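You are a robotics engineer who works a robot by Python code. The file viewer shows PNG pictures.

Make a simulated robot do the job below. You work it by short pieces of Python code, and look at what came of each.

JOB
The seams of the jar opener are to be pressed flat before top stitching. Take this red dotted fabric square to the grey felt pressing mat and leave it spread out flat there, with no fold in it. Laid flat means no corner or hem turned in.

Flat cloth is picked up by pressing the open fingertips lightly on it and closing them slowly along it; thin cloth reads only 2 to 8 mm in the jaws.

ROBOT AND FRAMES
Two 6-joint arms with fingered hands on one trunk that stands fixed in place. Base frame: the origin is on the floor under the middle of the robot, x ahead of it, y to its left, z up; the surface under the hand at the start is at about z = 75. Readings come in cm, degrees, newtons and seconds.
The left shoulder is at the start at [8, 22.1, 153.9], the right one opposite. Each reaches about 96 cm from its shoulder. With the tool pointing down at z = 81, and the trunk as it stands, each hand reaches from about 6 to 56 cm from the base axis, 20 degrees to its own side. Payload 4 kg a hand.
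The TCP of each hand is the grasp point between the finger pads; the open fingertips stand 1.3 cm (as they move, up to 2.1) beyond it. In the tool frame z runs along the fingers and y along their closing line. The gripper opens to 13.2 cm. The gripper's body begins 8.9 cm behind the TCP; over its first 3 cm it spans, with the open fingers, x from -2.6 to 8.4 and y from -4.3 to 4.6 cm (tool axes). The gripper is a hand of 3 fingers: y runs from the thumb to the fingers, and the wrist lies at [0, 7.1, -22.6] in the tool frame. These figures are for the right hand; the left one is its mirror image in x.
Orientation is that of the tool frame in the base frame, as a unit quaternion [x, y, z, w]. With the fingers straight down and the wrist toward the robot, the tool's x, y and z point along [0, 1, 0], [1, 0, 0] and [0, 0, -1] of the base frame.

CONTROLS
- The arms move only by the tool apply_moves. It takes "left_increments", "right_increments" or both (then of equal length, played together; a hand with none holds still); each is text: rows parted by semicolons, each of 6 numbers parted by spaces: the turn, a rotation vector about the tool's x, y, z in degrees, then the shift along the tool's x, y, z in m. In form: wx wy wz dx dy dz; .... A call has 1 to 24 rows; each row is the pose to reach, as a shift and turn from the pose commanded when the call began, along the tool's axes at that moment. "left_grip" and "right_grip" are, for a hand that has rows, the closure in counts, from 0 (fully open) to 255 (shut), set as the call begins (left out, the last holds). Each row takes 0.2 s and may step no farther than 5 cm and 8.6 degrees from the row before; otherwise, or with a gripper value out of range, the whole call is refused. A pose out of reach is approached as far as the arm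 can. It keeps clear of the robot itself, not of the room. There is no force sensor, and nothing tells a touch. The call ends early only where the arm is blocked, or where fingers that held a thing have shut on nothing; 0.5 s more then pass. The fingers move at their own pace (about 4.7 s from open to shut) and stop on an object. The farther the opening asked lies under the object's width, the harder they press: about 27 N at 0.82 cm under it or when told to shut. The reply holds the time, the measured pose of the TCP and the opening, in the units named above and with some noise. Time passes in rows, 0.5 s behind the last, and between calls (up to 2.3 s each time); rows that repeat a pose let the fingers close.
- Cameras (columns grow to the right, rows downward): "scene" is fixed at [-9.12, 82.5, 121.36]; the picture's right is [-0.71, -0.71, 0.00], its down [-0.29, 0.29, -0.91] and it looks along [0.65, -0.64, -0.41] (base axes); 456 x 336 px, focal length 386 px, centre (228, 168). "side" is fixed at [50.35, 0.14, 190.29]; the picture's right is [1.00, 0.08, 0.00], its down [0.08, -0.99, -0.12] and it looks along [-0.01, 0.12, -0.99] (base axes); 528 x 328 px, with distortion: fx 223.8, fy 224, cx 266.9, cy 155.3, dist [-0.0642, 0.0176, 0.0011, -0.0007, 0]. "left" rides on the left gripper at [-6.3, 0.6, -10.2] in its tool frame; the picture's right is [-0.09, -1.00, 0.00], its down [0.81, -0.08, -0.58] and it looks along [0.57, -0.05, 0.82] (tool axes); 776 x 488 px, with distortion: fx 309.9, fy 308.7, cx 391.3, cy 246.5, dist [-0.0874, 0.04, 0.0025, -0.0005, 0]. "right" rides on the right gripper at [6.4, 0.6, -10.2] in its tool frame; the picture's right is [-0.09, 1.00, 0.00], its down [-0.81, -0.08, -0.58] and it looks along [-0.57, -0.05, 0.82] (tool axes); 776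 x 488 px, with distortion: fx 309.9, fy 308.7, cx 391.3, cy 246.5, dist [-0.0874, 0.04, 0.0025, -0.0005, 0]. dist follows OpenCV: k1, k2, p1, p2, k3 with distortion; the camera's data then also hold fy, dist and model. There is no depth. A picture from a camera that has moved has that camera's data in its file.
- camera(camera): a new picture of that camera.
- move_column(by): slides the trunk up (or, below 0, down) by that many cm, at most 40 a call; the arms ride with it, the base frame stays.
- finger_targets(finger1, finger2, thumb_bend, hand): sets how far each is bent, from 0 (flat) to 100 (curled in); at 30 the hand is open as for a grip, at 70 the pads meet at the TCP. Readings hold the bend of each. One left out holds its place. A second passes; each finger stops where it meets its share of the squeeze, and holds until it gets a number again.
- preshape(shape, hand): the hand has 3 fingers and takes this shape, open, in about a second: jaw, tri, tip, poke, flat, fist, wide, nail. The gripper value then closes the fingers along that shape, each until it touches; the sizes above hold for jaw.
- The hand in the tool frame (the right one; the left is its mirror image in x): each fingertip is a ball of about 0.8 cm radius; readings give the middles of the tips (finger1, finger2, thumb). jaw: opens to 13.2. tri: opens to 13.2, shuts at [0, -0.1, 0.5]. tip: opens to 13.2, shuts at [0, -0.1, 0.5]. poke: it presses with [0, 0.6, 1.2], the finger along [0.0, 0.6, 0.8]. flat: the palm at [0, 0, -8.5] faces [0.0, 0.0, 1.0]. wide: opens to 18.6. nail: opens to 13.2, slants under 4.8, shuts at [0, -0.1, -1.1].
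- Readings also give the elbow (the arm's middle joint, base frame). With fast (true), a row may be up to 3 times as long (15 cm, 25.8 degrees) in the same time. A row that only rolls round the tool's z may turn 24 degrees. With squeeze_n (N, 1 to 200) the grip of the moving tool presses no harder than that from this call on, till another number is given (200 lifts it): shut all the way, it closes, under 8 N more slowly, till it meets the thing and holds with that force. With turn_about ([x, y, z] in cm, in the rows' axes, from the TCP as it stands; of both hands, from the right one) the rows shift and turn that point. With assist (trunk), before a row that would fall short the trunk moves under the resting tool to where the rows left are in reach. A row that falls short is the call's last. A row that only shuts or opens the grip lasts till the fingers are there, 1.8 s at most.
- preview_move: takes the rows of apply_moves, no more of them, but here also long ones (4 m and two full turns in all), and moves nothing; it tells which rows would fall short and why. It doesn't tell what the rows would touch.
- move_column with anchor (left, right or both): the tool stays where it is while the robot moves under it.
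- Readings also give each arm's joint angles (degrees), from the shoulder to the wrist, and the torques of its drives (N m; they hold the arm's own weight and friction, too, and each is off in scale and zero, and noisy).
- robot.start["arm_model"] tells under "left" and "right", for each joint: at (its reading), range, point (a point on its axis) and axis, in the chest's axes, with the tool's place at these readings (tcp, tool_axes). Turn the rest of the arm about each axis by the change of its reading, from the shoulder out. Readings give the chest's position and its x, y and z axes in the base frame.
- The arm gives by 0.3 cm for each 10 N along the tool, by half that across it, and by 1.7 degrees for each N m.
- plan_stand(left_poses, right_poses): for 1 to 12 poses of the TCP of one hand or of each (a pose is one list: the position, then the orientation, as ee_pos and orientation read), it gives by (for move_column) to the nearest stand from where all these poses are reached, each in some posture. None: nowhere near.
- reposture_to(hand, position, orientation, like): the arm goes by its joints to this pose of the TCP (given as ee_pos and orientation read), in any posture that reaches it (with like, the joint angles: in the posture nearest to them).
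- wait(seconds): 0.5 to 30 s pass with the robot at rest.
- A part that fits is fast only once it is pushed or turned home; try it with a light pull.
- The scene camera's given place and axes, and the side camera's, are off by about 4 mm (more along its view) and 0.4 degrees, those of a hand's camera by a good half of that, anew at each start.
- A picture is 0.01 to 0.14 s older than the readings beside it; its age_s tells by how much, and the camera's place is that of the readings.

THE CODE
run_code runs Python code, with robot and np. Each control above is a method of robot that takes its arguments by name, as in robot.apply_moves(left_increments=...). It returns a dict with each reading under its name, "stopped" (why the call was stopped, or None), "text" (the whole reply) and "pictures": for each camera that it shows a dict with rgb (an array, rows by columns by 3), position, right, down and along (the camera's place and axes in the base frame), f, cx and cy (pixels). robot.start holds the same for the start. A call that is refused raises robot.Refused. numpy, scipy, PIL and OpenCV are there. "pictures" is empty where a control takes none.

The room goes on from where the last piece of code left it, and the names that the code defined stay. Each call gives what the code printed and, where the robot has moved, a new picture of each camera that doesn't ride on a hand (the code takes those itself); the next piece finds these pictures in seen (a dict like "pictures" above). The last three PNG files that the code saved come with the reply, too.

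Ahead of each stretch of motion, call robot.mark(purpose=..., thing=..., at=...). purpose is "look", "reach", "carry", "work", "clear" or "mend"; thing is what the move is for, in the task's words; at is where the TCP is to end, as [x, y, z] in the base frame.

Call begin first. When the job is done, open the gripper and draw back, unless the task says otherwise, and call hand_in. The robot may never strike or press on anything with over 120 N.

Request:
begin()

```text
The code runs in /workdir/runs/start0.
time: 0.0
left_ee_pos: [72.92, 22.09, 102.42]
left_orientation: [0.686, 0.685, 0.174, 0.175]
left_grip_width: 13.17
left_shape: jaw
left_bend: [30.0, 30.0, 30.0]
left_fingertips: [[-1.2, 7.36, 0.52], [1.28, 7.43, 0.52], [-0.07, -7.52, 0.35]]
left_joint angles: [0.0, 36.5, 0.0, 59.5, 0.0, -107.2, -0.1]
left_joint torques: [-0.24, 18.87, -0.49, 4.93, -0.53, 0.0, 0.0]
left_elbow: [33.55, 21.96, 125.79]
right_ee_pos: [65.47, -6.92, 102.18]
right_orientation: [0.707, 0.707, 0.0, -0.001]
right_grip_width: 13.19
right_shape: jaw
right_bend: [30.0, 30.0, 30.0]
right_fingertips: [[1.19, 7.34, 0.39], [-1.22, 7.34, 0.47], [0.03, -7.47, 0.47]]
right_joint angles: [-13.2, 56.7, 0.0, 20.2, 9.4, -115.7, 14.3]
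right_joint torques: [-0.92, 18.66, 0.49, 2.63, 0.38, -1.29, -0.02]
right_elbow: [40.34, -14.37, 136.53]
trunk travel left (down, up): [-79.2, 4.8]
chest position: [0.46, 0.13, 153.9]
chest axes: [[1.0, -0.0002, -0.0039], [0.0002, 1.0, -0.0004], [0.0039, 0.0004, 1.0]]
at 0 s; pictures: scene, side
```

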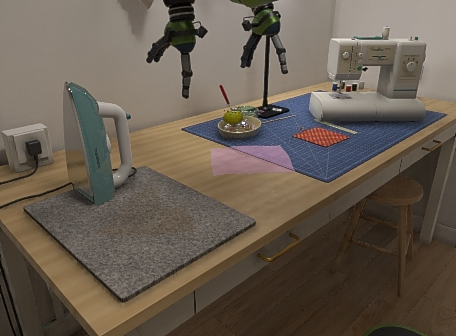

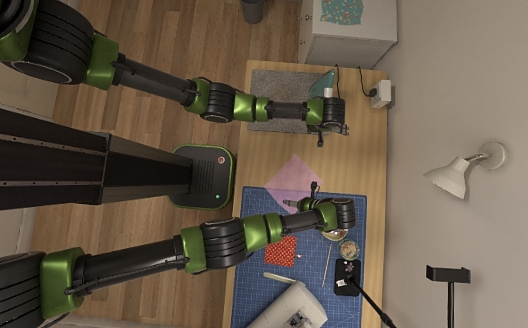

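```python
from PIL import Image
import cv2, json
print(robot.start.keys())
print(robot.start["arm_model"])
P={}
for c in ["scene","side","left","right"]:
    r=robot.camera(camera=c)
    p=r["pictures"][c]; P[c]=p
    print(c,{k:v for k,v in p.items() if k!="rgb"})
def save(p,name,s=1,box=None):
    im=Image.fromarray(np.asarray(p["rgb"]).astype(np.uint8))
    if box: im=im.crop(box)
    im=im.resize((int(im.width*s),int(im.height*s)),Image.BICUBIC); im.save(name)
save(P["scene"],"scene.png",3)
save(P["left"],"left.png",1.5)
save(P["right"],"right.png",1.5)
```

```text
dict_keys(['stopped', 'text', 'time', 'left_ee_pos', 'left_orientation', 'left_grip_width', 'left_shape', 'left_bend', 'left_fingertips', 'left_joint angles', 'left_joint torques', 'left_elbow', 'right_ee_pos', 'right_orientation', 'right_grip_width', 'right_shape', 'right_bend', 'right_fingertips', 'right_joint angles', 'right_joint torques', 'right_elbow', 'trunk travel left (down, up)', 'chest position', 'chest axes', 'pictures', 'arm_model'])
{'left': {'at': [-0.01, 36.51, 0.0, 59.54, -0.04, -107.24, -0.09], 'range': [[-107.0, 107.0], [-66.0, 124.0], [0.0, 0.0], [2.0, 147.0], [-164.0, 164.0], [-115.0, 115.0], [-172.0, 172.0]], 'point': [[7.36, 22.01, 10.41], [7.4, 22.01, 0.05], [14.13, 22.02, -8.96], [32.87, 22.02, -27.73], [44.16, 22.02, -30.31], [67.28, 22.02, -27.77], [65.95, 22.03, -34.64]], 'axis': [[-0.0039, -0.0004, 1.0], [-0.0001, -1.0, -0.0004], [0.0, 0.0, 0.0], [-0.0001, -1.0, -0.0004], [-0.994, 0.0002, -0.1092], [-0.0001, -1.0, -0.0011], [0.1903, -0.0011, 0.9817]], 'slides': [False, False, False, False, False, False, False], 'tcp': [72.05, 22.03, -50.93], 'tool_axes': [[0.0017, 1.0, 0.0008], [0.8744, -0.0019, 0.4852], [0.4852, -0.0001, -0.8744]]}, 'right': {'at': [-13.21, 56.71, 0.0, 20.15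, 9.35, -115.69, 14.31], 'range': [[-107.0, 107.0], [-66.0, 124.0], [0.0, 0.0], [2.0, 147.0], [-164.0, 164.0], [-115.0, 115.0], [-172.0, 172.0]], 'point': [[7.36, -22.16, 10.39], [7.4, -22.15, 0.03], [16.58, -20.0, -6.1], [40.02, -14.5, -17.24], [49.58, -12.26, -23.39], [71.65, -7.08, -28.59], [67.18, -7.08, -33.97]], 'axis': [[0.0039, 0.0004, -1.0], [0.2286, -0.9735, 0.0004], [0.0, 0.0, 0.0], [0.2286, -0.9735, 0.0004], [0.9489, 0.2227, -0.2234], [0.1902, -0.969, -0.158], [-0.6382, 0.0002, -0.7699]], 'slides': [False, False, False, False, False, False, False], 'tcp': [64.71, -7.08, -51.19], 'tool_axes': [[0.0001, 1.0, 0.0002], [1.0, -0.0001, 0.006], [0.006, 0.0002, -1.0]]}}
scene {'position': array([ -9.12,  82.5 , 121.36]), 'right': array([-0.7056, -0.7087,  0.    ]), 'down': array([-0.2933,  0.292 , -0.9103]), 'along': array([ 0.6451, -0.6423, -0.4139]), 'f': 385.8, 'cx': 228.0, 'cy': 168.0, 'age_s': 0.102}
side {'position': array([5.0350e+01, 1.4000e-01, 1.9029e+02]), 'right': array([0.9969, 0.0792, 0.    ]), 'down': array([ 0.0787, -0.99  , -0.1173]), 'along': array([-0.0093,  0.1169, -0.9931]), 'f': 223.8, 'cx': 266.9, 'cy': 155.3, 'fy': 224.0, 'dist': array([-0.0642,  0.0176,  0.0011, -0.0007,  0.    ]), 'model': 'radial', 'age_s': 0.061}
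left {'position': array([ 68.5 ,  15.8 , 111.64]), 'right': array([-0.8745, -0.0903, -0.4766]), 'down': array([-0.3396,  0.8154,  0.4688]), 'along': array([ 0.3463,  0.5718, -0.7437]), 'f': 309.9, 'cx': 391.3, 'cy': 246.5, 'fy': 308.7, 'dist': array([-0.0874,  0.04  ,  0.0025, -0.0005,  0.    ]), 'model': 'radial', 'age_s': 0.021}
right {'position': array([ 66.15,  -0.74, 112.5 ]), 'right': array([ 0.9956, -0.0941, -0.0024]), 'down': array([-0.0756, -0.8135,  0.5766]), 'along': array([-0.0562, -0.5739, -0.817 ]), 'f': 309.9, 'cx': 391.3, 'cy': 246.5, 'fy': 308.7, 'dist': array([-0.0874,  0.04  ,  0.0025, -0.0005,  0.    ]), 'model': 'radial', 'age_s': 0.023}
at 0 s; pictures: scene.png, left.png, right.png
```

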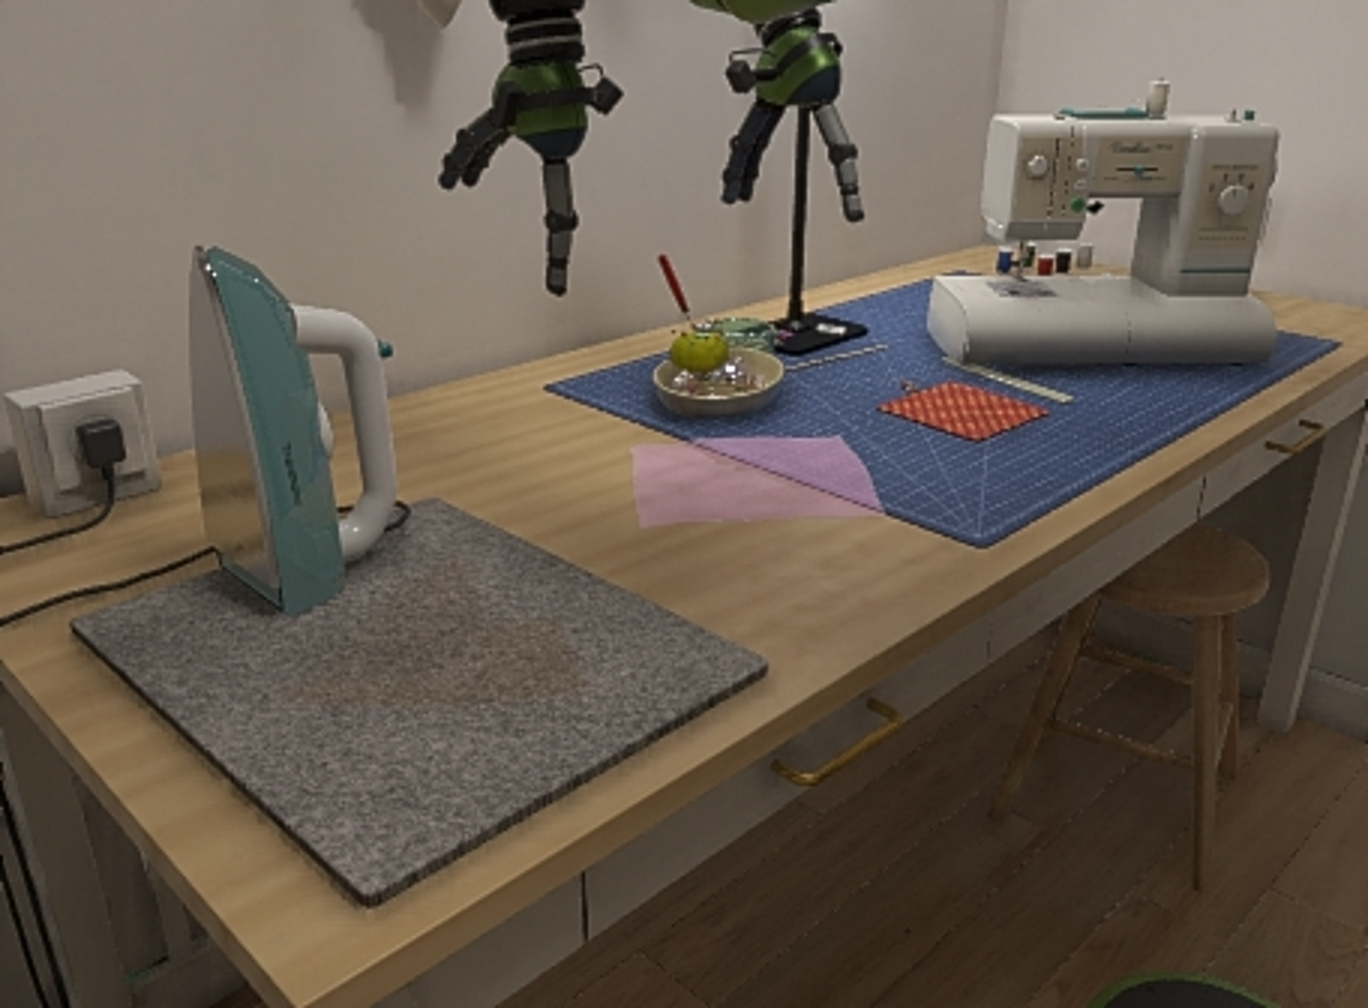

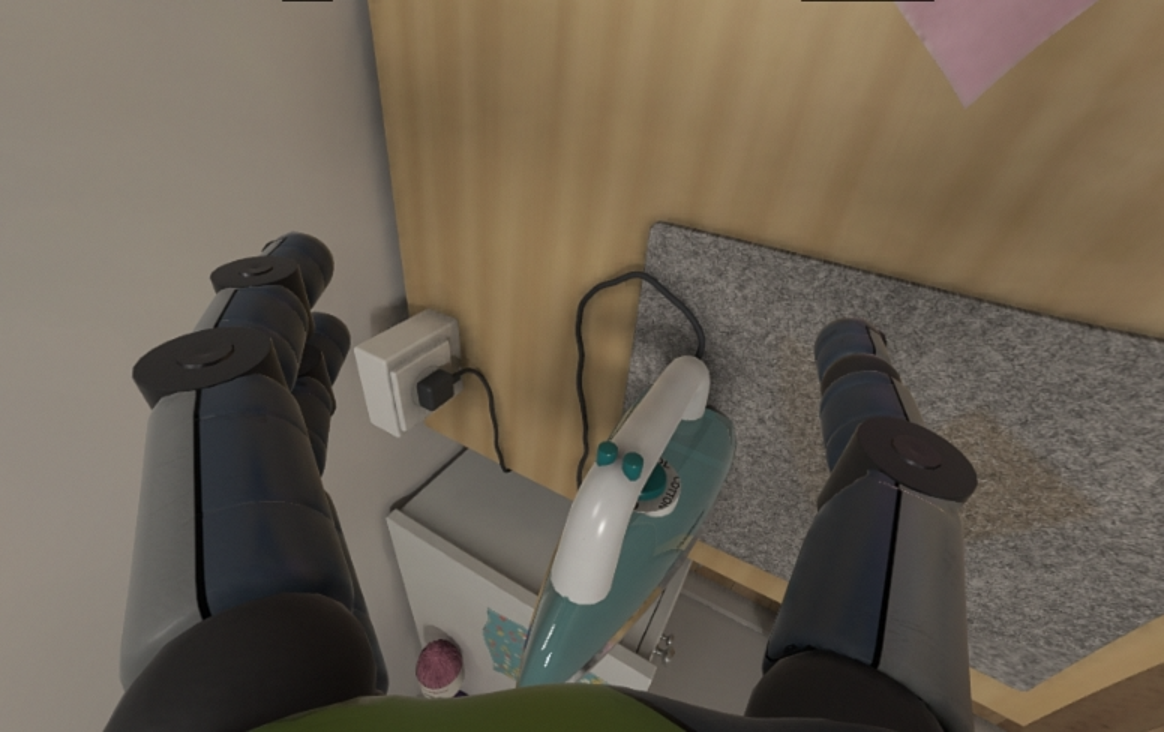

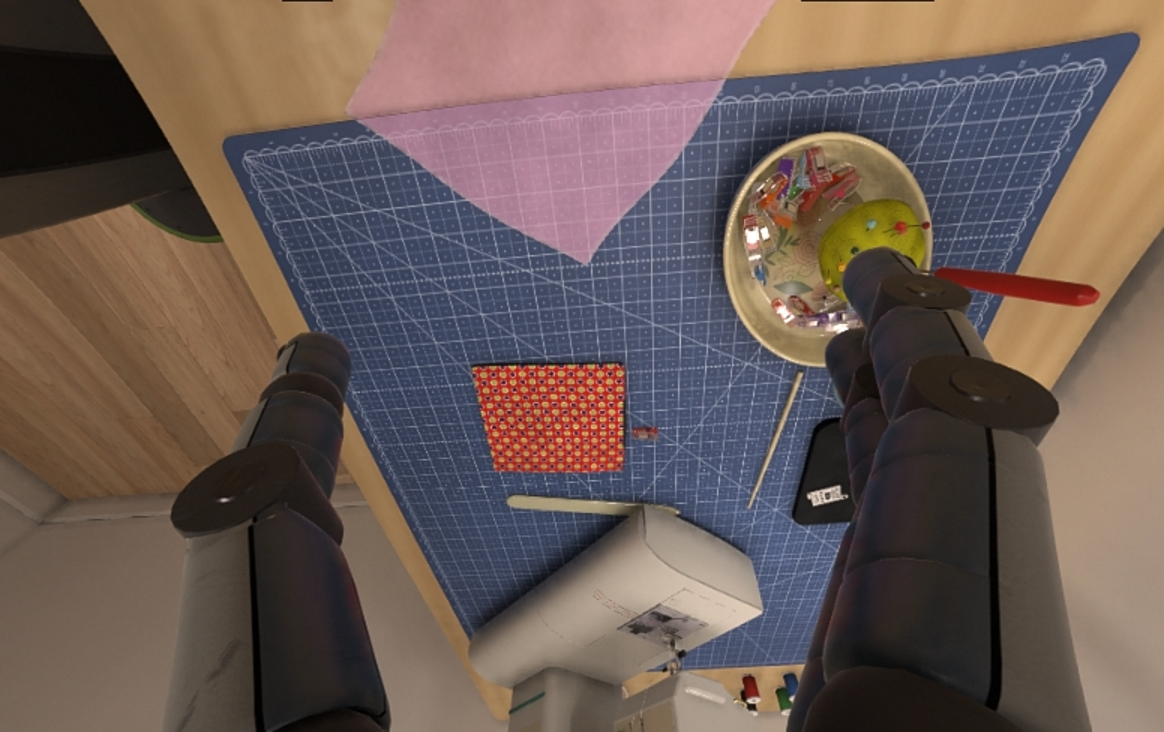

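```python
save(P["right"],"a.png",6,(290,220,470,360))
save(P["side"],"b.png",5,(220,40,420,328))
save(P["scene"],"c.png",9,(270,105,380,165))
```

```text
at 0 s; pictures: a.png, b.png, c.png
```

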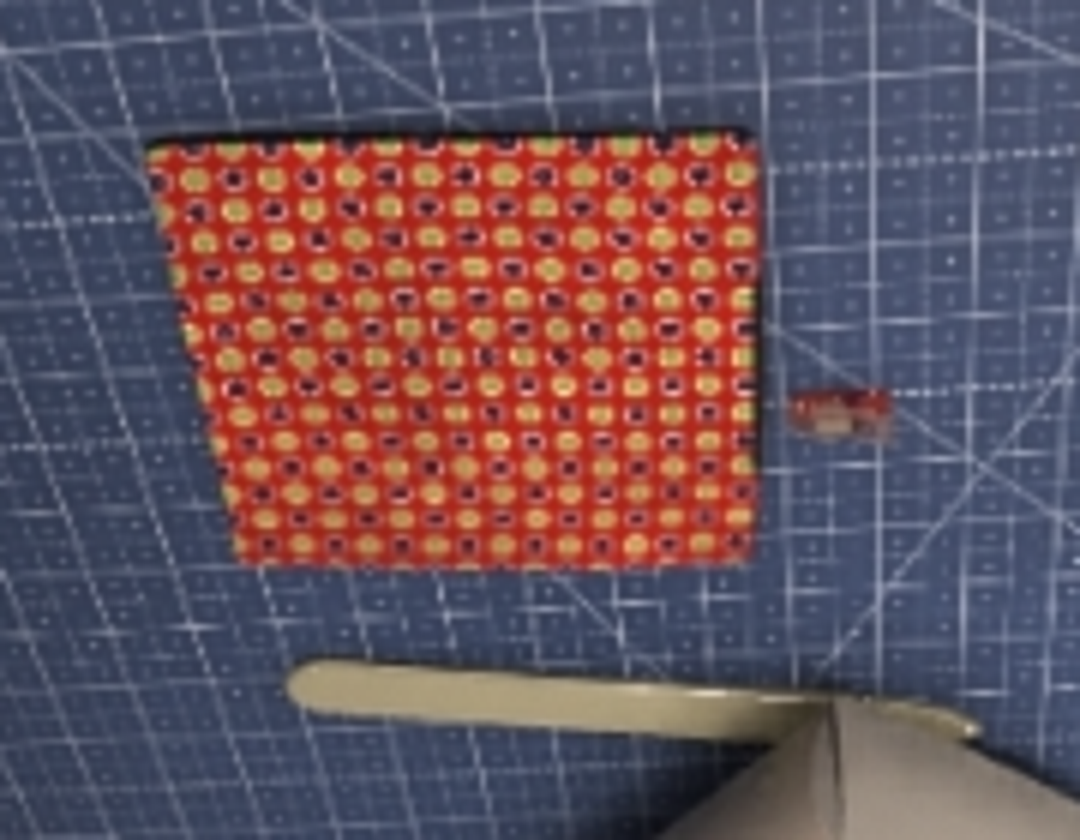

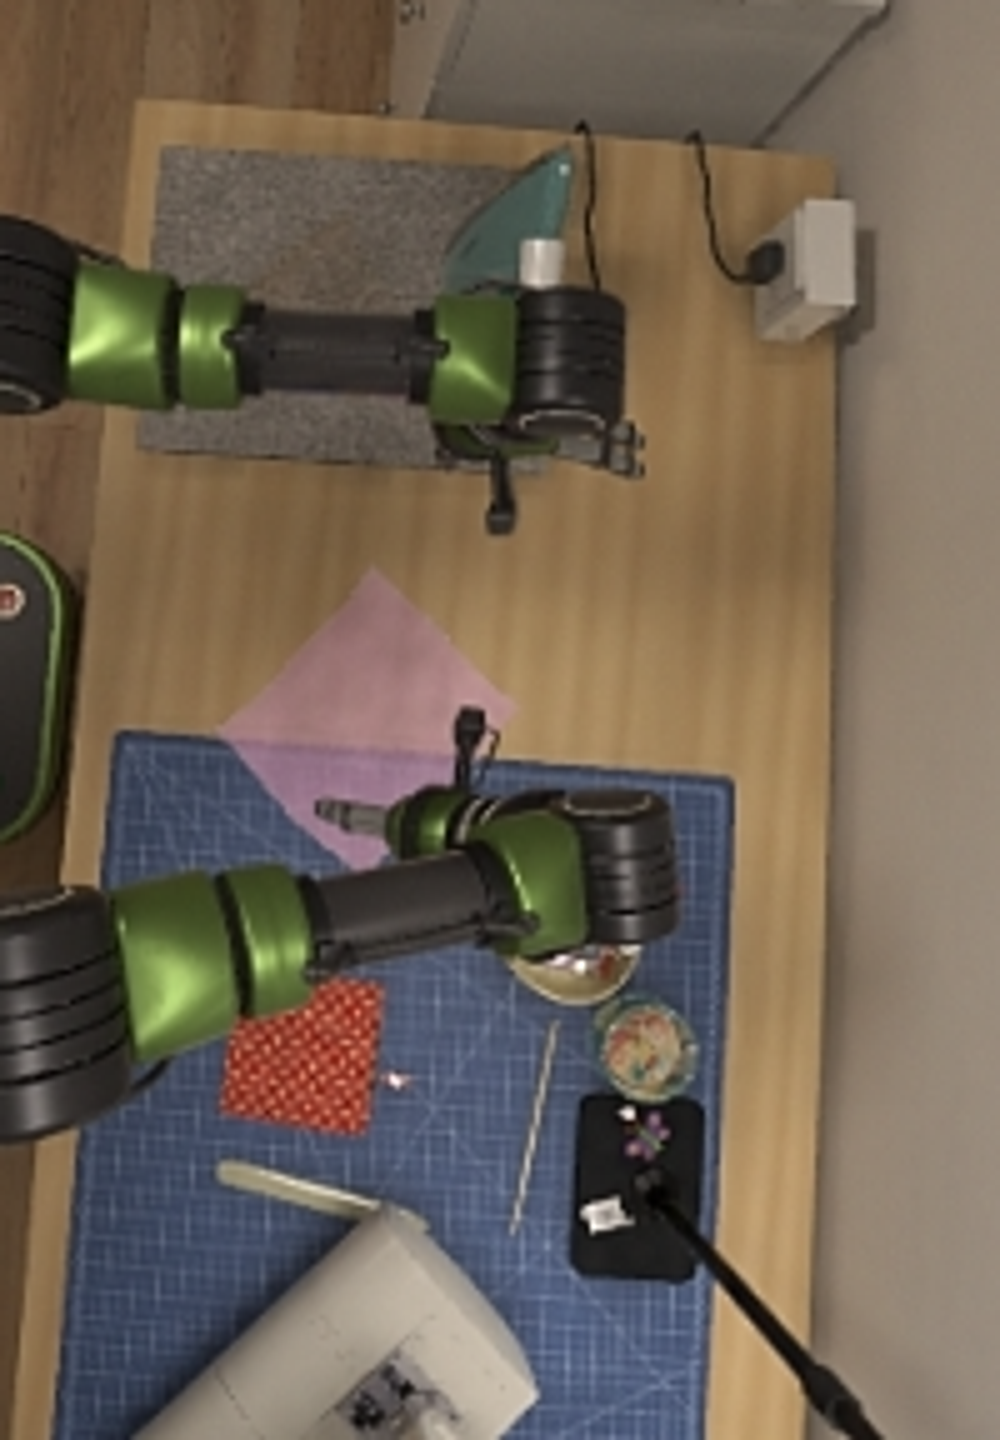

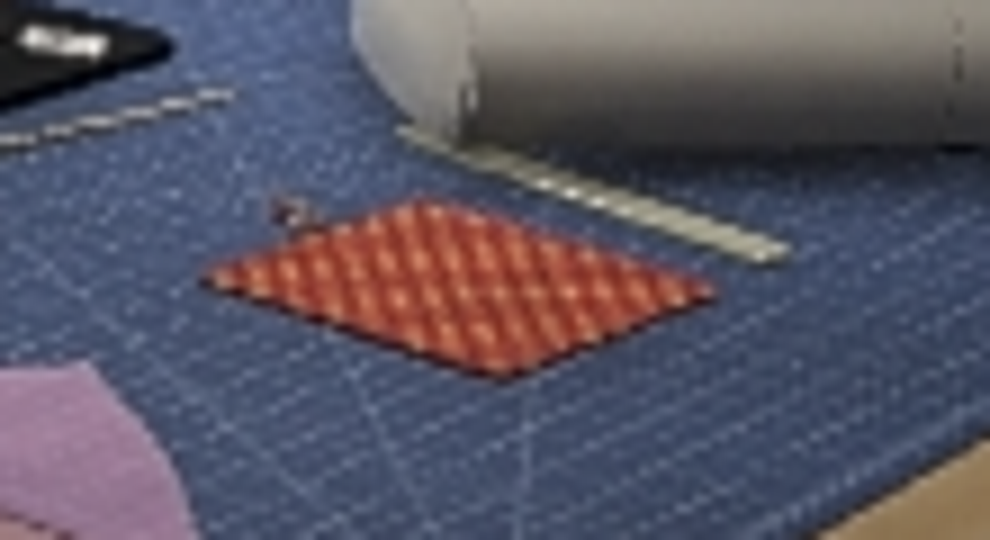

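```python
from scipy.spatial.transform import Rotation as R, Slerp
def ray(p,u,v):
    K=np.array([[p["f"],0,p["cx"]],[0,p.get("fy",p["f"]),p["cy"]],[0,0,1.]])
    d=np.array(p.get("dist",np.zeros(5)),float)
    x,y=cv2.undistortPoints(np.array([[[u,v]]],float),K,d)[0,0]
    r=x*np.array(p["right"])+y*np.array(p["down"])+np.array(p["along"])
    return np.array(p["position"],float),r/np.linalg.norm(r)
def onz(p,u,v,z):
    o,r=ray(p,u,v); return o+r*(z-o[2])/r[2]
def tri(obs):
    A=np.zeros((3,3));b=np.zeros(3);rs=[ray(*o) for o in obs]
    for o,r in rs:
        M=np.eye(3)-np.outer(r,r);A+=M;b+=M@o
    X=np.linalg.solve(A,b)
    return X.round(2),[round(float(np.linalg.norm(np.cross(X-o,r))),2) for o,r in rs]
def proj(p,X):
    X=np.atleast_2d(X)-np.array(p["position"])
    C=np.stack([X@np.array(p[k]) for k in("right","down","along")],1)
    K=np.array([[p["f"],0,p["cx"]],[0,p.get("fy",p["f"]),p["cy"]],[0,0,1.]])
    return cv2.projectPoints(C,np.zeros(3),np.zeros(3),K,np.array(p.get("dist",np.zeros(5)),float))[0][:,0]
a=lambda x,y:(P["right"],290+x/6-.5,220+y/6-.5)
b=lambda x,y:(P["side"],220+x/5-.5,40+y/5-.5)
c=lambda x,y:(P["scene"],270+x/9-.5,105+y/9-.5)
s3=lambda x,y:(P["scene"],x/3-.5,y/3-.5)
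l=lambda x,y:(P["left"],x/1.5-.5,y/1.5-.5)
rr=lambda x,y:(P["right"],x/1.5-.5,y/1.5-.5)
cor={"near-left":[a(146,150),c(503,376)],"far-left":[a(757,133),c(200,277),b(385,985)],"far-right":[a(755,566),c(425,198),b(366,1136)],"near-right":[a(240,567),c(720,291),b(219,1112)],
"clip":[a(842,412),c(290,213),b(397,1080)],
"bluemat near left":[rr(222,138),s3(985,548),b(116,731)],"bluemat far left":[rr(1142,32),s3(541,387),b(735,776)],
"felt near right":[s3(768,661),b(138,449)],"felt near left":[s3(370,895),b(162,146),l(1026,692)],"felt far right":[s3(438,497),l(652,223)],
"iron tip":[s3(200,246),b(567,150)],"pink":[s3(640,527),b(373,565),l(967,106)]}
for k,o in cor.items():
    print(k,tri(o),[onz(*q,75.5).round(1)[:2] for q in o])
print("felt far left",onz(*s3(72,622),76.2))
print("iron base",[onz(*s3(*q),76.2).round(1) for q in[(220,565),(288,614),(343,592)]])
print("folder",[onz(*a(*q),75.5).round(1) for q in[(288,688),(980,730)]])
```

```text
near-left (array([ 52.58, -25.1 ,  75.16]), [0.45, 0.45]) [array([ 52.4, -25.3]), array([ 52. , -23.4])]
far-left (array([ 67.33, -26.12,  74.96]), [0.39, 0.26, 0.16]) [array([ 67.2, -26.2]), array([ 66.3, -24.3]), array([ 67.3, -25.8])]
far-right (array([ 66.5 , -40.9 ,  75.19]), [0.57, 0.42, 0.19]) [array([ 66.4, -41.4]), array([ 65.5, -38.9]), array([ 66.4, -40.6])]
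near-right (array([ 51.79, -39.57,  75.19]), [0.63, 0.59, 0.1]) [array([ 51.5, -40.1]), array([ 51.1, -37.3]), array([ 51.7, -39.4])]
clip (array([ 69.21, -35.18,  75.16]), [0.53, 0.46, 0.12]) [array([ 69. , -35.6]), array([ 68.4, -33.3]), array([ 69.1, -35. ])]
bluemat near left (array([38.06, -2.84, 74.68]), [0.2, 0.16, 0.08]) [array([38.5, -2.9]), array([37.2, -1.1]), array([38.2, -2.8])]
bluemat far left (array([102.44,  -2.83,  74.6 ]), [0.37, 0.11, 0.3]) [array([101.9,  -3.1]), array([100.,  -1.]), array([101.9,  -2.5])]
felt near right (array([38.04, 26.63, 75.63]), [0.24, 0.24]) [array([38.4, 26.6]), array([37.8, 26.5])]
felt near left (array([37.39, 60.22, 75.72]), [0.23, 0.19, 0.37]) [array([37.9, 60.2]), array([37.3, 60.5]), array([37.2, 60. ])]
felt far right (array([81.01, 26.9 , 75.42]), [0.06, 0.06]) [array([80.8, 27. ]), array([81. , 26.9])]
iron tip (array([ 74.09,  48.37, 103.88]), [0.23, 0.23]) [array([211. ,  -7.2]), array([81.7, 63.9])]
pink (array([63.36, 16.15, 74.54]), [0.16, 0.21, 0.34]) [array([61.9, 17.7]), array([63.2, 16.2]), array([63.4, 15.8])]
felt far left [79.28270114 61.30593595 76.2       ]
iron base [array([80.5, 49. , 76.2]), array([68.7, 48.9, 76.2]), array([68.8, 44. , 76.2])]
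folder [array([ 51.8, -45.6,  75.5]), array([ 73.1, -49.6,  75.5])]
at 0 s; pictures: none, as the robot has not moved
```

```python
from scipy.optimize import least_squares
AM=robot.start["arm_model"]
def fk(h,q,cz=153.9):
    m=AM[h];Rm=np.eye(3);t=np.zeros(3);pts=[]
    for i in range(7):
        p=np.array(m["point"][i]);ax=np.array(m["axis"][i])
        pts.append(Rm@p+t)
        if np.linalg.norm(ax)<.5: continue
        Ri=R.from_rotvec(ax/np.linalg.norm(ax)*np.radians(q[i]-m["at"][i])).as_matrix()
        t=t+Rm@(p-Ri@p);Rm=Rm@Ri
    C=np.array(robot.start["chest axes"]).T;c0=np.array([.46,.13,cz])
    return C@(Rm@np.array(m["tcp"])+t)+c0, C@Rm@np.array(m["tool_axes"]).T, np.array(pts)@C.T+c0
def ik(h,pos,Rt,q0,cz):
    idx=[0,1,3,4,5,6]
    def f(x):
        q=np.zeros(7);q[idx]=x;p,Rm,_=fk(h,q,cz)
        return np.r_[p-pos,20*R.from_matrix(Rm@Rt.T).as_rotvec()]
    s=least_squares(f,np.array(q0,float)[idx]);q=np.zeros(7);q[idx]=s.x
    return q,float(np.linalg.norm(s.fun))
def down(yaw,tilt=0):
    # tool y heading 'yaw' (deg from base x); tilt about tool x
    y=np.array([np.cos(np.radians(yaw)),np.sin(np.radians(yaw)),0]);z=np.array([0,0,-1.])
    return np.stack([np.cross(y,z),y,z],1)@R.from_euler('x',tilt,degrees=True).as_matrix()
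S=robot.start
for h in("left","right"): print(fk(h,S[h+"_joint angles"])[0],S[h+"_ee_pos"])
np.set_printoptions(suppress=True,precision=1,linewidth=160)
ease=lambda n:[(lambda u:u*u*(3-2*u))((i+1)/n) for i in range(n)]
def line(p0,R0,p1,R1,n,via=None):
    sl=Slerp([0,1],R.from_matrix([R0,R1]));p0=np.array(p0,float);p1=np.array(p1,float)
    v=(p0+p1)/2 if via is None else np.array(via,float)
    return [((1-u)**2*p0+2*u*(1-u)*v+u*u*p1,sl(min(u,1)).as_matrix()) for u in ease(n)]
def trace(h,path,q,cz,every=3):
    for i,(p,Rm) in enumerate(path):
        q,e=ik(h,p,Rm,q,cz);pts=fk(h,q,cz)[2]
        if i%every==every-1 or i==len(path)-1: print(i,p,q,round(e,2),"elbow",pts[3],"wrist",pts[5])
    return q
pose=lambda r,h:(np.array(r[h+"_ee_pos"],float),R.from_quat(r[h+"_orientation"]).as_matrix())
pl=line(*pose(S,"left"),[59.8,-29.8,122],down(86.5),24)
q1=trace("left",pl,S["left_joint angles"],153.9)
q2=trace("left",line([59.8,-29.8,84],down(86.5),[59.8,-29.8,76.3],down(86.5),3),q1,115.9)
for yw in (90,135,180):
    print(yw)
    q3=trace("left",line([59.8,-29.8,92],down(86.5),[52,43,90],down(yw),12),q2,115.9)
    q3=trace("left",line([52,43,90],down(yw),np.array([52,43,77.5])+6*down(yw)[:,1],down(yw),3),q3,115.9)
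print("right")
pr=line(*pose(S,"right"),[14,-48,104],down(-55,0),24)
trace("right",pr,S["right_joint angles"],153.9)
print("machine base",onz(*s3(962,364),75.2),onz(*s3(1272,364),75.2),onz(*rr(470,660),78))
print("stool",[onz(*s3(1185,565),z) for z in(45,50)],onz(*s3(1198,888),0),onz(*s3(995,818),0))
print("table edge",onz(*b(100,450),75),onz(*b(20,1350),75))
```

```text
[ 72.3066976   22.11844463 102.64492445] [72.92, 22.09, 102.42]
[ 64.98355217  -6.96793715 102.47506252] [65.47, -6.92, 102.18]
2 [ 72.4  19.9 103.3] [  -2.    37.7    0.    58.6    2.2 -108.6    6. ] 0.0 elbow [ 33.8  21.2 126.6] wrist [ 68.2  20.  126.5]
5 [ 70.9  14.  105.5] [  -7.3   37.8    0.    62.4    8.8 -113.4   22.7] 0.0 elbow [ 33.6  18.8 126.6] wrist [ 67.7  14.5 128.9]
8 [ 68.8   5.7 108.6] [ -14.4   39.6    0.    64.5   18.5 -115.2   47. ] 0.0 elbow [ 33.9  15.5 127.5] wrist [ 66.9   7.  132.1]
11 [ 66.4  -3.9 112.2] [ -22.    43.5    0.    63.5   27.6 -111.    73.1] 0.0 elbow [ 34.3  11.4 129.3] wrist [ 65.7  -1.3 135.7]
14 [ 64.  -13.4 115.8] [ -29.2   48.8    0.    59.4   32.4 -102.    95.7] 0.0 elbow [ 34.7   7.2 132. ] wrist [ 64.1  -9.2 139.1]
17 [ 61.8 -21.7 118.9] [-35.1  54.6   0.   52.9  33.1 -91.6 113. ] 0.0 elbow [ 34.7   3.3 135.3] wrist [ 62.3 -16.1 141.9]
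20 [ 60.4 -27.6 121.2] [-39.1  59.7   0.   45.9  32.1 -83.  124.2] 0.0 elbow [ 34.5   0.5 138.3] wrist [ 60.8 -20.9 143.8]
23 [ 59.8 -29.8 122. ] [-40.6  62.1   0.   42.4  31.4 -79.4 128.2] 0.0 elbow [ 34.4  -0.6 139.7] wrist [ 60.2 -22.7 144.6]
2 [ 59.8 -29.8  76.3] [-40.6  61.    0.   31.8  33.2 -69.5 121.7] 0.0 elbow [ 34.2  -0.4 101. ] wrist [ 60.2 -22.7  98.9]
90
2 [ 58.6 -18.4  91.7] [ -33.3   52.2    0.    76.3   34.7 -102.9  136.1] 0.0 elbow [34.6  4.6 95.9] wrist [ 58.9 -11.4 114.3]
5 [55.9  6.6 91. ] [ -10.    37.1    0.   106.5   50.3 -124.2  134.8] 0.0 elbow [33.1 17.7 88.3] wrist [ 56.1  13.7 113.6]
8 [53.2 31.6 90.3] [  20.    35.6    0.   107.9   65.5 -138.6  122.6] 0.0 elbow [31.3 30.7 87.7] wrist [ 53.3  38.7 112.9]
11 [52. 43. 90.] [  32.3   39.5    0.    99.2   65.5 -143.3  110.8] 0.0 elbow [30.5 36.5 89.4] wrist [ 52.   50.1 112.6]
2 [52.  49.  77.5] [  37.6   33.6    0.    85.4   46.7 -135.6   82.1] 0.0 elbow [26.8 36.7 86.8] wrist [ 52.   56.1 100.1]
135
2 [ 58.6 -18.4  91.7] [ -33.7   51.2    0.    78.4   31.1 -100.7  141.7] 0.0 elbow [34.1  4.6 95.4] wrist [ 58.1 -11.4 114.3]
5 [55.9  6.6 91. ] [ -11.1   34.5    0.   112.    37.7 -116.8  148.3] 0.0 elbow [31.8 17.5 87.1] wrist [ 53.4  13.2 113.6]
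8 [53.2 31.6 90.3] [  20.2   31.     0.   117.4   47.4 -123.6  143.1] 0.0 elbow [29.1 29.9 85.7] wrist [ 48.9  37.2 112.9]
11 [52. 43. 90.] [  33.5   33.8    0.   110.9   49.  -123.4  137.3] 0.0 elbow [27.9 35.4 86.9] wrist [ 47.   48.  112.6]
2 [47.8 47.2 77.5] [  40.8   20.5    0.   107.2   45.3 -115.6  119.1] 0.0 elbow [20.5 33.1 82.1] wrist [ 42.8  52.2 100.1]
180
2 [ 58.6 -18.4  91.7] [-34.3  50.3   0.   80.3  27.2 -98.7 147.4] 0.0 elbow [33.7  4.5 94.9] wrist [ 57.2 -11.5 114.3]
5 [55.9  6.6 91. ] [ -13.5   32.5    0.   116.1   22.3 -112.   162.1] 0.0 elbow [30.6 16.7 86.3] wrist [ 51.1  11.7 113.6]
8 [53.2 31.6 90.3] [  16.3   27.6    0.   124.5   21.3 -114.7  164.6] 0.0 elbow [27.8 28.  84.4] wrist [ 46.4  33.4 112.9]
11 [52. 43. 90.] [  29.4   29.5    0.   119.7   19.8 -111.8  164.3] 0.0 elbow [26.8 32.8 85.1] wrist [ 44.9  43.  112.6]
2 [46.  43.  77.5] [ 33.9   9.3   0.  123.7  21.2 -97.6 155.7] 0.0 elbow [16.  27.6 79.5] wrist [ 38.9  43.  100.1]
right
2 [ 63.3  -8.7 102.3] [ -11.8   47.     0.    38.8   11.1 -124.5   17.2] 0.0 elbow [ 37.2 -15.9 131.1] wrist [ 70.4  -9.  124.8]
5 [ 57.4 -13.3 102.5] [  -7.7   31.2    0.    67.1   15.2 -136.2   23.6] 0.0 elbow [ 30.4 -19.  123.8] wrist [ 64.4 -14.4 125. ]
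8 [ 49.2 -19.9 102.8] [   0.    16.4    0.    90.4   19.2 -144.1   29.2] 0.0 elbow [ 22.1 -22.  119. ] wrist [ 56.  -22.1 125.3]
11 [ 39.7 -27.5 103.1] [  12.9    3.2    0.   108.2   18.6 -149.2   27.4] 0.0 elbow [ 13.6 -23.3 116.7] wrist [ 46.  -30.7 125.6]
14 [ 30.3 -35.  103.4] [  31.7   -5.9    0.   118.7    8.3 -152.5   11.9] 0.0 elbow [  7.8 -22.  116.2] wrist [ 35.9 -39.3 126. ]
17 [ 22.  -41.6 103.7] [  52.3   -8.4    0.   121.7   -8.4 -152.9  -12. ] 0.0 elbow [  6.8 -20.7 116.3] wrist [ 26.9 -46.7 126.3]
20 [ 16.2 -46.2 103.9] [  67.    -6.5    0.   120.2  -19.5 -151.4  -28.4] 0.0 elbow [  7.7 -21.6 116.2] wrist [ 20.5 -51.9 126.5]
23 [ 14. -48. 104.] [  72.2   -5.     0.   118.8  -22.8 -150.6  -33.4] 0.0 elbow [  8.  -22.5 116.2] wrist [ 18.1 -53.8 126.6]
machine base [ 69.  -46.7  75.2] [ 40.2 -75.7  75.2] [ 38.  -83.7  78. ]
stool [array([ 44.8, -72.2,  45. ]), array([ 41.3, -62. ,  50. ])] [ 30.9 -63.5   0. ] [ 60.3 -56.    0. ]
table edge [33.8 26.2 75. ] [ 34.1 -64.1  75. ]
at 0 s; pictures: none, as the robot has not moved
```

```python
def prof(n,k=4):
    w=np.array([min(1,(i+1)/(k+.5),(n-i)/(k+.5)) for i in range(n)]);return np.cumsum(w)/w.sum()
def rows(p0,R0,path):
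    out=[];pp,Rp=p0,R0;ms=ma=0
    for p,Rm in path:
        w=R.from_matrix(R0.T@Rm).as_rotvec(degrees=True);d=R0.T@(np.array(p)-p0)/100
        ms=max(ms,np.linalg.norm(p-pp));ma=max(ma,np.degrees(R.from_matrix(Rp.T@Rm).magnitude()));pp,Rp=p,Rm
        out.append(" ".join(f"{x:.3f}" for x in w)+" "+" ".join(f"{x:.5f}" for x in d))
    print("max step",round(ms,2),round(ma,2))
    return "; ".join(out)
def resample(poses,n,k=4):
    d=[0]+[max(np.linalg.norm(poses[i][0]-poses[i-1][0])/5,np.degrees(R.from_matrix(poses[i-1][1].T@poses[i][1]).magnitude())/8.6) for i in range(1,len(poses))]
    s=np.cumsum(d)+1e-9*np.arange(len(d));s/=s[-1];u=np.clip(prof(n,k),0,1)
    sl=Slerp(s,R.from_matrix([q[1] for q in poses]));X=np.array([q[0] for q in poses])
    return [(np.array([np.interp(t,s,X[:,j]) for j in range(3)]),sl(t).as_matrix()) for t in u]
qr0=np.array(S["right_joint angles"]);qr1=np.array([80,2,0,105,0,-110,0.])
ql0=np.array(S["left_joint angles"]);ql1,e=ik("left",np.array([59.6,-30.5,122.]),down(86.5),q1,153.9)
pL0,RL0=pose(S,"left");pR0,RR0=pose(S,"right")
U=np.linspace(0,1,80)
oL=pL0-fk("left",ql0)[0];oR=pR0-fk("right",qr0)[0]
def qr(u):
    v=1-(1-u)**2.2;q=qr0+(qr1-qr0)*v;q[0]=qr0[0]+(qr1[0]-qr0[0])*u;return q
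PR=resample([(fk("right",qr(u))[0]+oR*(1-u),fk("right",qr(u))[1]) for u in U],24,3)
PL=resample([(fk("left",ql0+(ql1-ql0)*u)[0]+oL*(1-u),fk("left",ql0+(ql1-ql0)*u)[1]) for u in U],24,6)
trace("right",PR,qr0,153.9,2);trace("left",PL,ql0,153.9,2)
print("tcp gap",[round(np.linalg.norm(x[0]-y[0])) for x,y in zip(PL,PR)])
rl=rows(pL0,RL0,PL);rR=rows(pR0,RR0,PR)
print(robot.preview_move(left_increments=rl,right_increments=rR)["text"])
```

```text
1 [ 66.4 -10.1 100.9] [ -10.1   60.2    0.    10.6    8.2 -107.1   11.9] 0.0 elbow [ 41.8 -16.  138.6] wrist [ 72.3 -10.6 123.8]
3 [ 67.2 -17.5  98.7] [ -3.2  68.4   0.  -11.    6.7 -88.4   7.9] 0.0 elbow [ 44.1 -20.  143.6] wrist [ 70.8 -18.5 122. ]
5 [ 66.2 -25.6  97.2] [  4.5  73.    0.  -25.3   5.7 -73.4   5. ] 0.0 elbow [ 44.7 -24.9 146.6] wrist [ 67.4 -26.7 120.8]
7 [ 63.6 -33.5  96.6] [ 12.4  76.9   0.  -37.6   5.  -60.    2.9] 0.0 elbow [ 44.4 -30.1 149.1] wrist [ 62.7 -34.1 120.2]
9 [ 59.6 -40.8  96.7] [ 20.5  80.1   0.  -48.3   4.4 -48.2   1.2] 0.0 elbow [ 43.1 -35.2 151.2] wrist [ 56.9 -40.4 120.2]
11 [ 54.4 -47.3  97.2] [ 28.9  82.9   0.  -57.6   3.8 -37.8   0. ] 0.0 elbow [ 40.8 -40.3 153. ] wrist [ 50.6 -45.7 120.5]
13 [ 48.5 -53.1  98. ] [ 37.7  85.1   0.  -65.4   3.2 -29.   -0.7] 0.0 elbow [ 37.7 -45.1 154.5] wrist [ 44.  -49.9 121. ]
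15 [ 41.8 -58.   98.9] [ 46.8  86.9   0.  -71.7   2.5 -21.8  -1. ] 0.0 elbow [ 33.6 -49.5 155.7] wrist [ 37.2 -53.3 121.7]
17 [ 34.6 -62.   99.8] [ 56.3  88.2   0.  -76.4   1.6 -16.5  -0.8] 0.0 elbow [ 28.7 -53.3 156.5] wrist [ 30.5 -56.  122.3]
19 [ 26.9 -65.3 100.4] [ 66.2  89.    0.  -79.4   0.6 -13.1  -0.3] 0.0 elbow [ 23.  -56.4 157.1] wrist [ 23.8 -58.2 122.7]
21 [ 19.5 -67.5 100.6] [ 75.6  89.3   0.  -80.6   0.1 -11.8  -0. ] 0.0 elbow [ 17.2 -58.4 157.3] wrist [ 17.5 -59.8 122.9]
23 [ 16.  -68.2 100.7] [ 80.   89.4   0.  -80.7   0.  -11.7  -0. ] 0.0 elbow [ 14.4 -59.  157.3] wrist [ 14.6 -60.4 122.9]
1 [ 73.7  20.9 103. ] [  -1.2   38.6    0.    56.3    0.9 -105.     3.7] 0.0 elbow [ 34.2  21.6 127. ] wrist [ 68.6  20.8 126.1]
3 [ 75.2  18.  104.4] [  -4.1   40.3    0.    55.1    3.1 -103.    12.6] 0.0 elbow [ 35.   20.2 127.8] wrist [ 69.3  17.8 127.3]
5 [ 76.9  13.2 106.5] [  -8.5   43.1    0.    53.3    6.5 -100.    26.4] 0.0 elbow [ 35.9  17.9 129.1] wrist [ 70.   12.8 129.2]
7 [ 77.6   7.2 109. ] [-13.7  46.3   0.   51.2  10.5 -96.5  42.5] 0.0 elbow [ 36.8  15.1 130.8] wrist [ 70.2   7.  131.4]
9 [ 77.    0.9 111.2] [-18.7  49.4   0.   49.1  14.3 -93.1  58.2] 0.0 elbow [ 37.2  12.2 132.4] wrist [ 69.7   1.2 133.7]
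11 [ 75.4  -5.4 113.2] [-23.4  52.2   0.   47.3  17.9 -90.   72.8] 0.0 elbow [ 37.2   9.4 134. ] wrist [ 68.7  -4.2 135.9]
13 [ 72.9 -11.3 115.1] [-27.7  54.9   0.   45.6  21.2 -87.2  86.3] 0.0 elbow [ 36.9   6.9 135.4] wrist [ 67.3  -9.1 137.9]
15 [ 69.7 -17.  116.9] [-31.7  57.3   0.   44.1  24.2 -84.5  98.8] 0.0 elbow [ 36.4   4.5 136.9] wrist [ 65.6 -13.6 139.9]
17 [ 66.2 -22.4 118.7] [-35.5  59.6   0.   42.7  27.1 -82.  110.5] 0.0 elbow [ 35.8   2.2 138.2] wrist [ 63.6 -17.6 141.7]
19 [ 62.8 -26.8 120.4] [-38.5  61.4   0.   41.5  29.3 -80.  119.9] 0.0 elbow [ 35.    0.5 139.3] wrist [ 61.8 -20.8 143.2]
21 [ 60.6 -29.4 121.5] [-40.4  62.5   0.   40.8  30.7 -78.8 125.7] 0.0 elbow [ 34.5  -0.5 140. ] wrist [ 60.6 -22.7 144.2]
23 [ 59.6 -30.5 122. ] [-41.1  63.    0.   40.5  31.3 -78.3 128.2] 0.0 elbow [ 34.3  -1.  140.3] wrist [ 60.  -23.4 144.6]
tcp gap [31, 32, 34, 37, 39, 41, 43, 45, 46, 47, 49, 50, 50, 51, 52, 53, 53, 54, 55, 56, 58, 60, 61, 61]
max step 3.37 5.8
max step 4.17 4.91
every row is in reach
left fingertips at the last pose, as now bent (base frame): [[61.0, -23.2, 121.5], [58.6, -23.1, 121.5], [58.9, -38.0, 121.6]]
right fingertips at the last pose, as now bent (base frame): [[17.9, -74.3, 105.0], [15.5, -74.7, 105.0], [14.6, -62.7, 96.1]]
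at 0 s; pictures: scene, side
```

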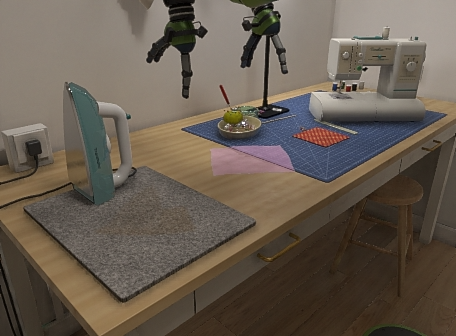

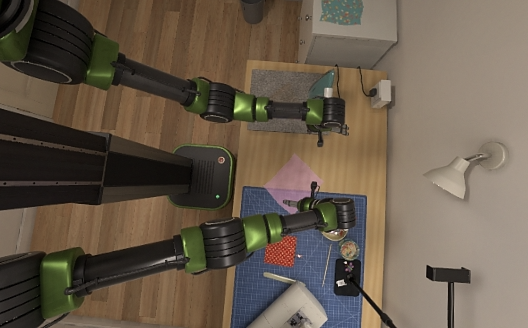

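```python
qr1=np.array([80,-5,0,110,0,-111,0.])
def qr(u):
    v=1-(1-u)**3;q=qr0+(qr1-qr0)*v;q[0]=qr0[0]+(qr1[0]-qr0[0])*u**1.25;return q
PR=resample([(fk("right",qr(u))[0]+oR*(1-u),fk("right",qr(u))[1]) for u in U],24,3)
# left: nearly straight
PL=resample(line(pL0,RL0,[59.6,-30.5,122.],down(86.5),80,via=[71,-5,113]),24,6)
trace("left",PL,ql0,153.9,2)
for p,Rm in PR[1::2]:
    f=p+Rm@[0,8.3,1];t=p+Rm@[0,-8.3,1]
    print(p,"finger",f,"thumb",t,"gap to machine front",round(60.6-((f[0]-8)*.707-(f[1]+22)*.707),1))
print("tcp gap",[round(np.linalg.norm(x[0]-y[0])) for x,y in zip(PL,PR)])
rl=rows(pL0,RL0,PL);rR=rows(pR0,RR0,PR)
print(robot.preview_move(left_increments=rl,right_increments=rR)["text"])
```

```text
1 [ 72.8  20.7 103. ] [  -1.3   38.3    0.    57.     1.3 -107.2    3.5] 0.0 elbow [ 34.1  21.6 126.8] wrist [ 68.5  20.8 126.2]
3 [ 72.5  17.6 104.2] [  -4.1   39.1    0.    57.8    4.5 -109.7   11.9] 0.0 elbow [ 34.4  20.3 127.2] wrist [ 68.7  17.8 127.5]
5 [ 72.   12.7 106.1] [  -8.3   40.7    0.    58.2    9.8 -112.1   25.3] 0.0 elbow [ 34.9  18.2 128. ] wrist [ 68.9  13.2 129.5]
7 [ 71.1   6.9 108.3] [ -13.    43.1    0.    57.8   16.3 -112.7   41.3] 0.0 elbow [ 35.5  15.7 129.1] wrist [ 68.9   8.  131.8]
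9 [ 70.    1.1 110.5] [ -17.6   45.7    0.    56.6   22.2 -111.1   56.7] 0.0 elbow [ 36.   13.2 130.5] wrist [ 68.6   2.9 134. ]
11 [ 68.6  -4.7 112.6] [ -21.9   48.5    0.    54.8   27.  -107.7   71.3] 0.0 elbow [ 36.3  10.7 131.9] wrist [ 67.9  -2.1 136.1]
13 [ 67.1 -10.4 114.7] [ -26.2   51.4    0.    52.6   30.5 -102.9   84.8] 0.0 elbow [ 36.3   8.2 133.5] wrist [ 66.9  -6.9 138.1]
15 [ 65.3 -16.  116.8] [-30.3  54.4   0.   50.1  32.5 -96.9  97.5] 0.0 elbow [ 36.1   5.6 135.2] wrist [ 65.5 -11.6 140. ]
17 [ 63.3 -21.6 118.8] [-34.4  57.5   0.   47.   33.1 -90.3 109.5] 0.0 elbow [ 35.6   3.1 137. ] wrist [ 63.7 -16.2 141.8]
19 [ 61.4 -26.3 120.5] [-37.9  60.2   0.   44.   32.6 -84.2 119.3] 0.0 elbow [ 35.    1.  138.6] wrist [ 61.9 -20.  143.3]
21 [ 60.2 -29.2 121.6] [-40.2  62.1   0.   41.6  31.8 -80.1 125.5] 0.0 elbow [ 34.5  -0.4 139.7] wrist [ 60.6 -22.4 144.2]
23 [ 59.6 -30.5 122. ] [-41.1  63.    0.   40.5  31.3 -78.3 128.2] 0.0 elbow [ 34.3  -1.  140.3] wrist [ 60.  -23.4 144.6]
[65.6 -8.9 99.6] finger [74.  -8.9 99.2] thumb [57.4 -8.8 98. ] gap to machine front 23.2
[ 64.6 -14.9  96. ] finger [ 72.9 -15.4  96.7] thumb [ 56.7 -14.5  93.4] gap to machine front 19.4
[ 61.8 -22.   94.6] finger [ 70.  -23.   96.3] thumb [ 54.3 -20.9  91.1] gap to machine front 16.1
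[ 58.1 -28.7  94.7] finger [ 65.9 -30.5  97. ] thumb [ 51.1 -27.   90.5] gap to machine front 13.6
[ 53.8 -35.   95.4] finger [ 61.2 -37.7  98.3] thumb [ 47.3 -32.7  90.8] gap to machine front 11.9
[ 49.1 -41.   96.4] finger [ 55.9 -44.5  99.6] thumb [ 43.1 -37.9  91.4] gap to machine front 10.8
[ 43.8 -46.6  97.3] finger [ 50.  -51.  100.8] thumb [ 38.5 -42.7  92.1] gap to machine front 10.4
[ 38.1 -51.7  98. ] finger [ 43.4 -57.  101.7] thumb [ 33.6 -47.1  92.7] gap to machine front 10.8
[ 31.8 -56.1  98.5] finger [ 36.1 -62.2 102.2] thumb [ 28.2 -50.9  93. ] gap to machine front 12.3
[ 25.  -59.7  98.7] finger [ 28.1 -66.5 102.5] thumb [ 22.4 -53.9  93.2] gap to machine front 15.0
[ 18.2 -62.   98.7] finger [ 20.1 -69.2 102.5] thumb [ 16.7 -55.9  93.3] gap to machine front 18.7
[ 15.  -62.7  98.7] finger [ 16.3 -70.  102.6] thumb [ 13.9 -56.5  93.3] gap to machine front 20.8
tcp gap [30, 31, 32, 34, 36, 38, 39, 40, 41, 42, 43, 44, 45, 46, 47, 49, 50, 51, 52, 54, 56, 58, 59, 60]
max step 3.14 4.91
max step 3.85 5.29
every row is in reach
left fingertips at the last pose, as now bent (base frame): [[61.0, -23.2, 121.5], [58.6, -23.1, 121.5], [58.9, -38.0, 121.6]]
right fingertips at the last pose, as now bent (base frame): [[17.0, -69.0, 102.7], [14.6, -69.4, 102.7], [13.6, -57.0, 94.5]]
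at 0 s; pictures: scene, side
```

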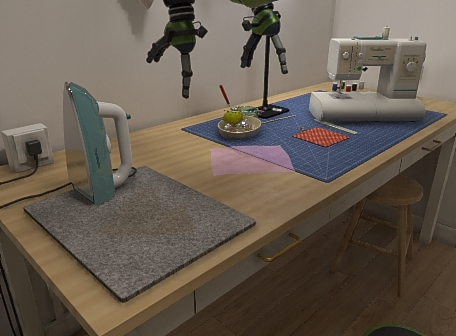

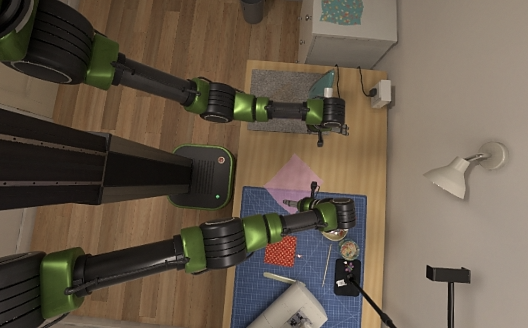

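```python
rip=tri([rr(1098,295),s3(662,255)]);print("ripper tip",rip)
assert min(np.linalg.norm(p+Rm@[0,8.3,1]-rip[0]) for p,Rm in PR)>6
robot.mark(purpose="reach",thing="red dotted fabric square",at=[59.6,-30.5,77.3])
r=robot.apply_moves(left_increments=rl,right_increments=rR,left_grip=170)
print(r["text"])
cmd=PL[-1]
def cam(c): return robot.camera(camera=c)["pictures"][c]
L1=cam("left");R1=cam("right")
save(L1,"left.png",1.5);save(R1,"right.png",1.5)
```

```text
ripper tip (array([ 91.2, -13.2,  91.4]), [0.2, 0.2])
time: 6.3
left_ee_pos: [59.3, -30.54, 122.05]
left_orientation: [0.031, 1.0, 0.002, 0.0]
left_grip_width: 4.38
left_shape: jaw
left_bend: [57.0, 57.0, 57.0]
left_fingertips: [[-1.18, 3.09, 0.58], [1.2, 3.0, 0.51], [-0.02, -3.1, 0.43]]
left_joint angles: [-41.4, 61.1, 0.0, 44.7, 30.8, -80.2, 129.6]
left_joint torques: [-0.32, 24.15, -0.58, 5.45, -0.12, 0.27, -0.04]
left_elbow: [33.99, -1.06, 138.95]
right_ee_pos: [14.56, -62.81, 99.08]
right_orientation: [0.952, 0.084, 0.026, 0.293]
right_grip_width: 13.19
right_shape: jaw
right_bend: [30.0, 30.0, 30.0]
right_fingertips: [[1.19, 7.34, 0.39], [-1.22, 7.34, 0.47], [0.03, -7.47, 0.47]]
right_joint angles: [81.2, -5.5, 0.0, 111.2, -0.1, -111.4, -1.3]
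right_joint torques: [-0.82, 6.11, 0.3, 3.19, 0.28, -0.56, 0.01]
right_elbow: [8.05, -21.98, 116.07]
left joints allow a turn about the tool's z of: [20.0, -40.0]
right joints allow a turn about the tool's z of: [170.0, -160.0]
trunk travel left (down, up): [-79.2, 4.8]
chest position: [0.24, -0.25, 153.85]
chest axes: [[1.0, 0.0, -0.002], [0.0, 1.0, 0.0018], [0.002, -0.0018, 1.0]]
at 6 s; pictures: scene, side, left.png, right.png
```

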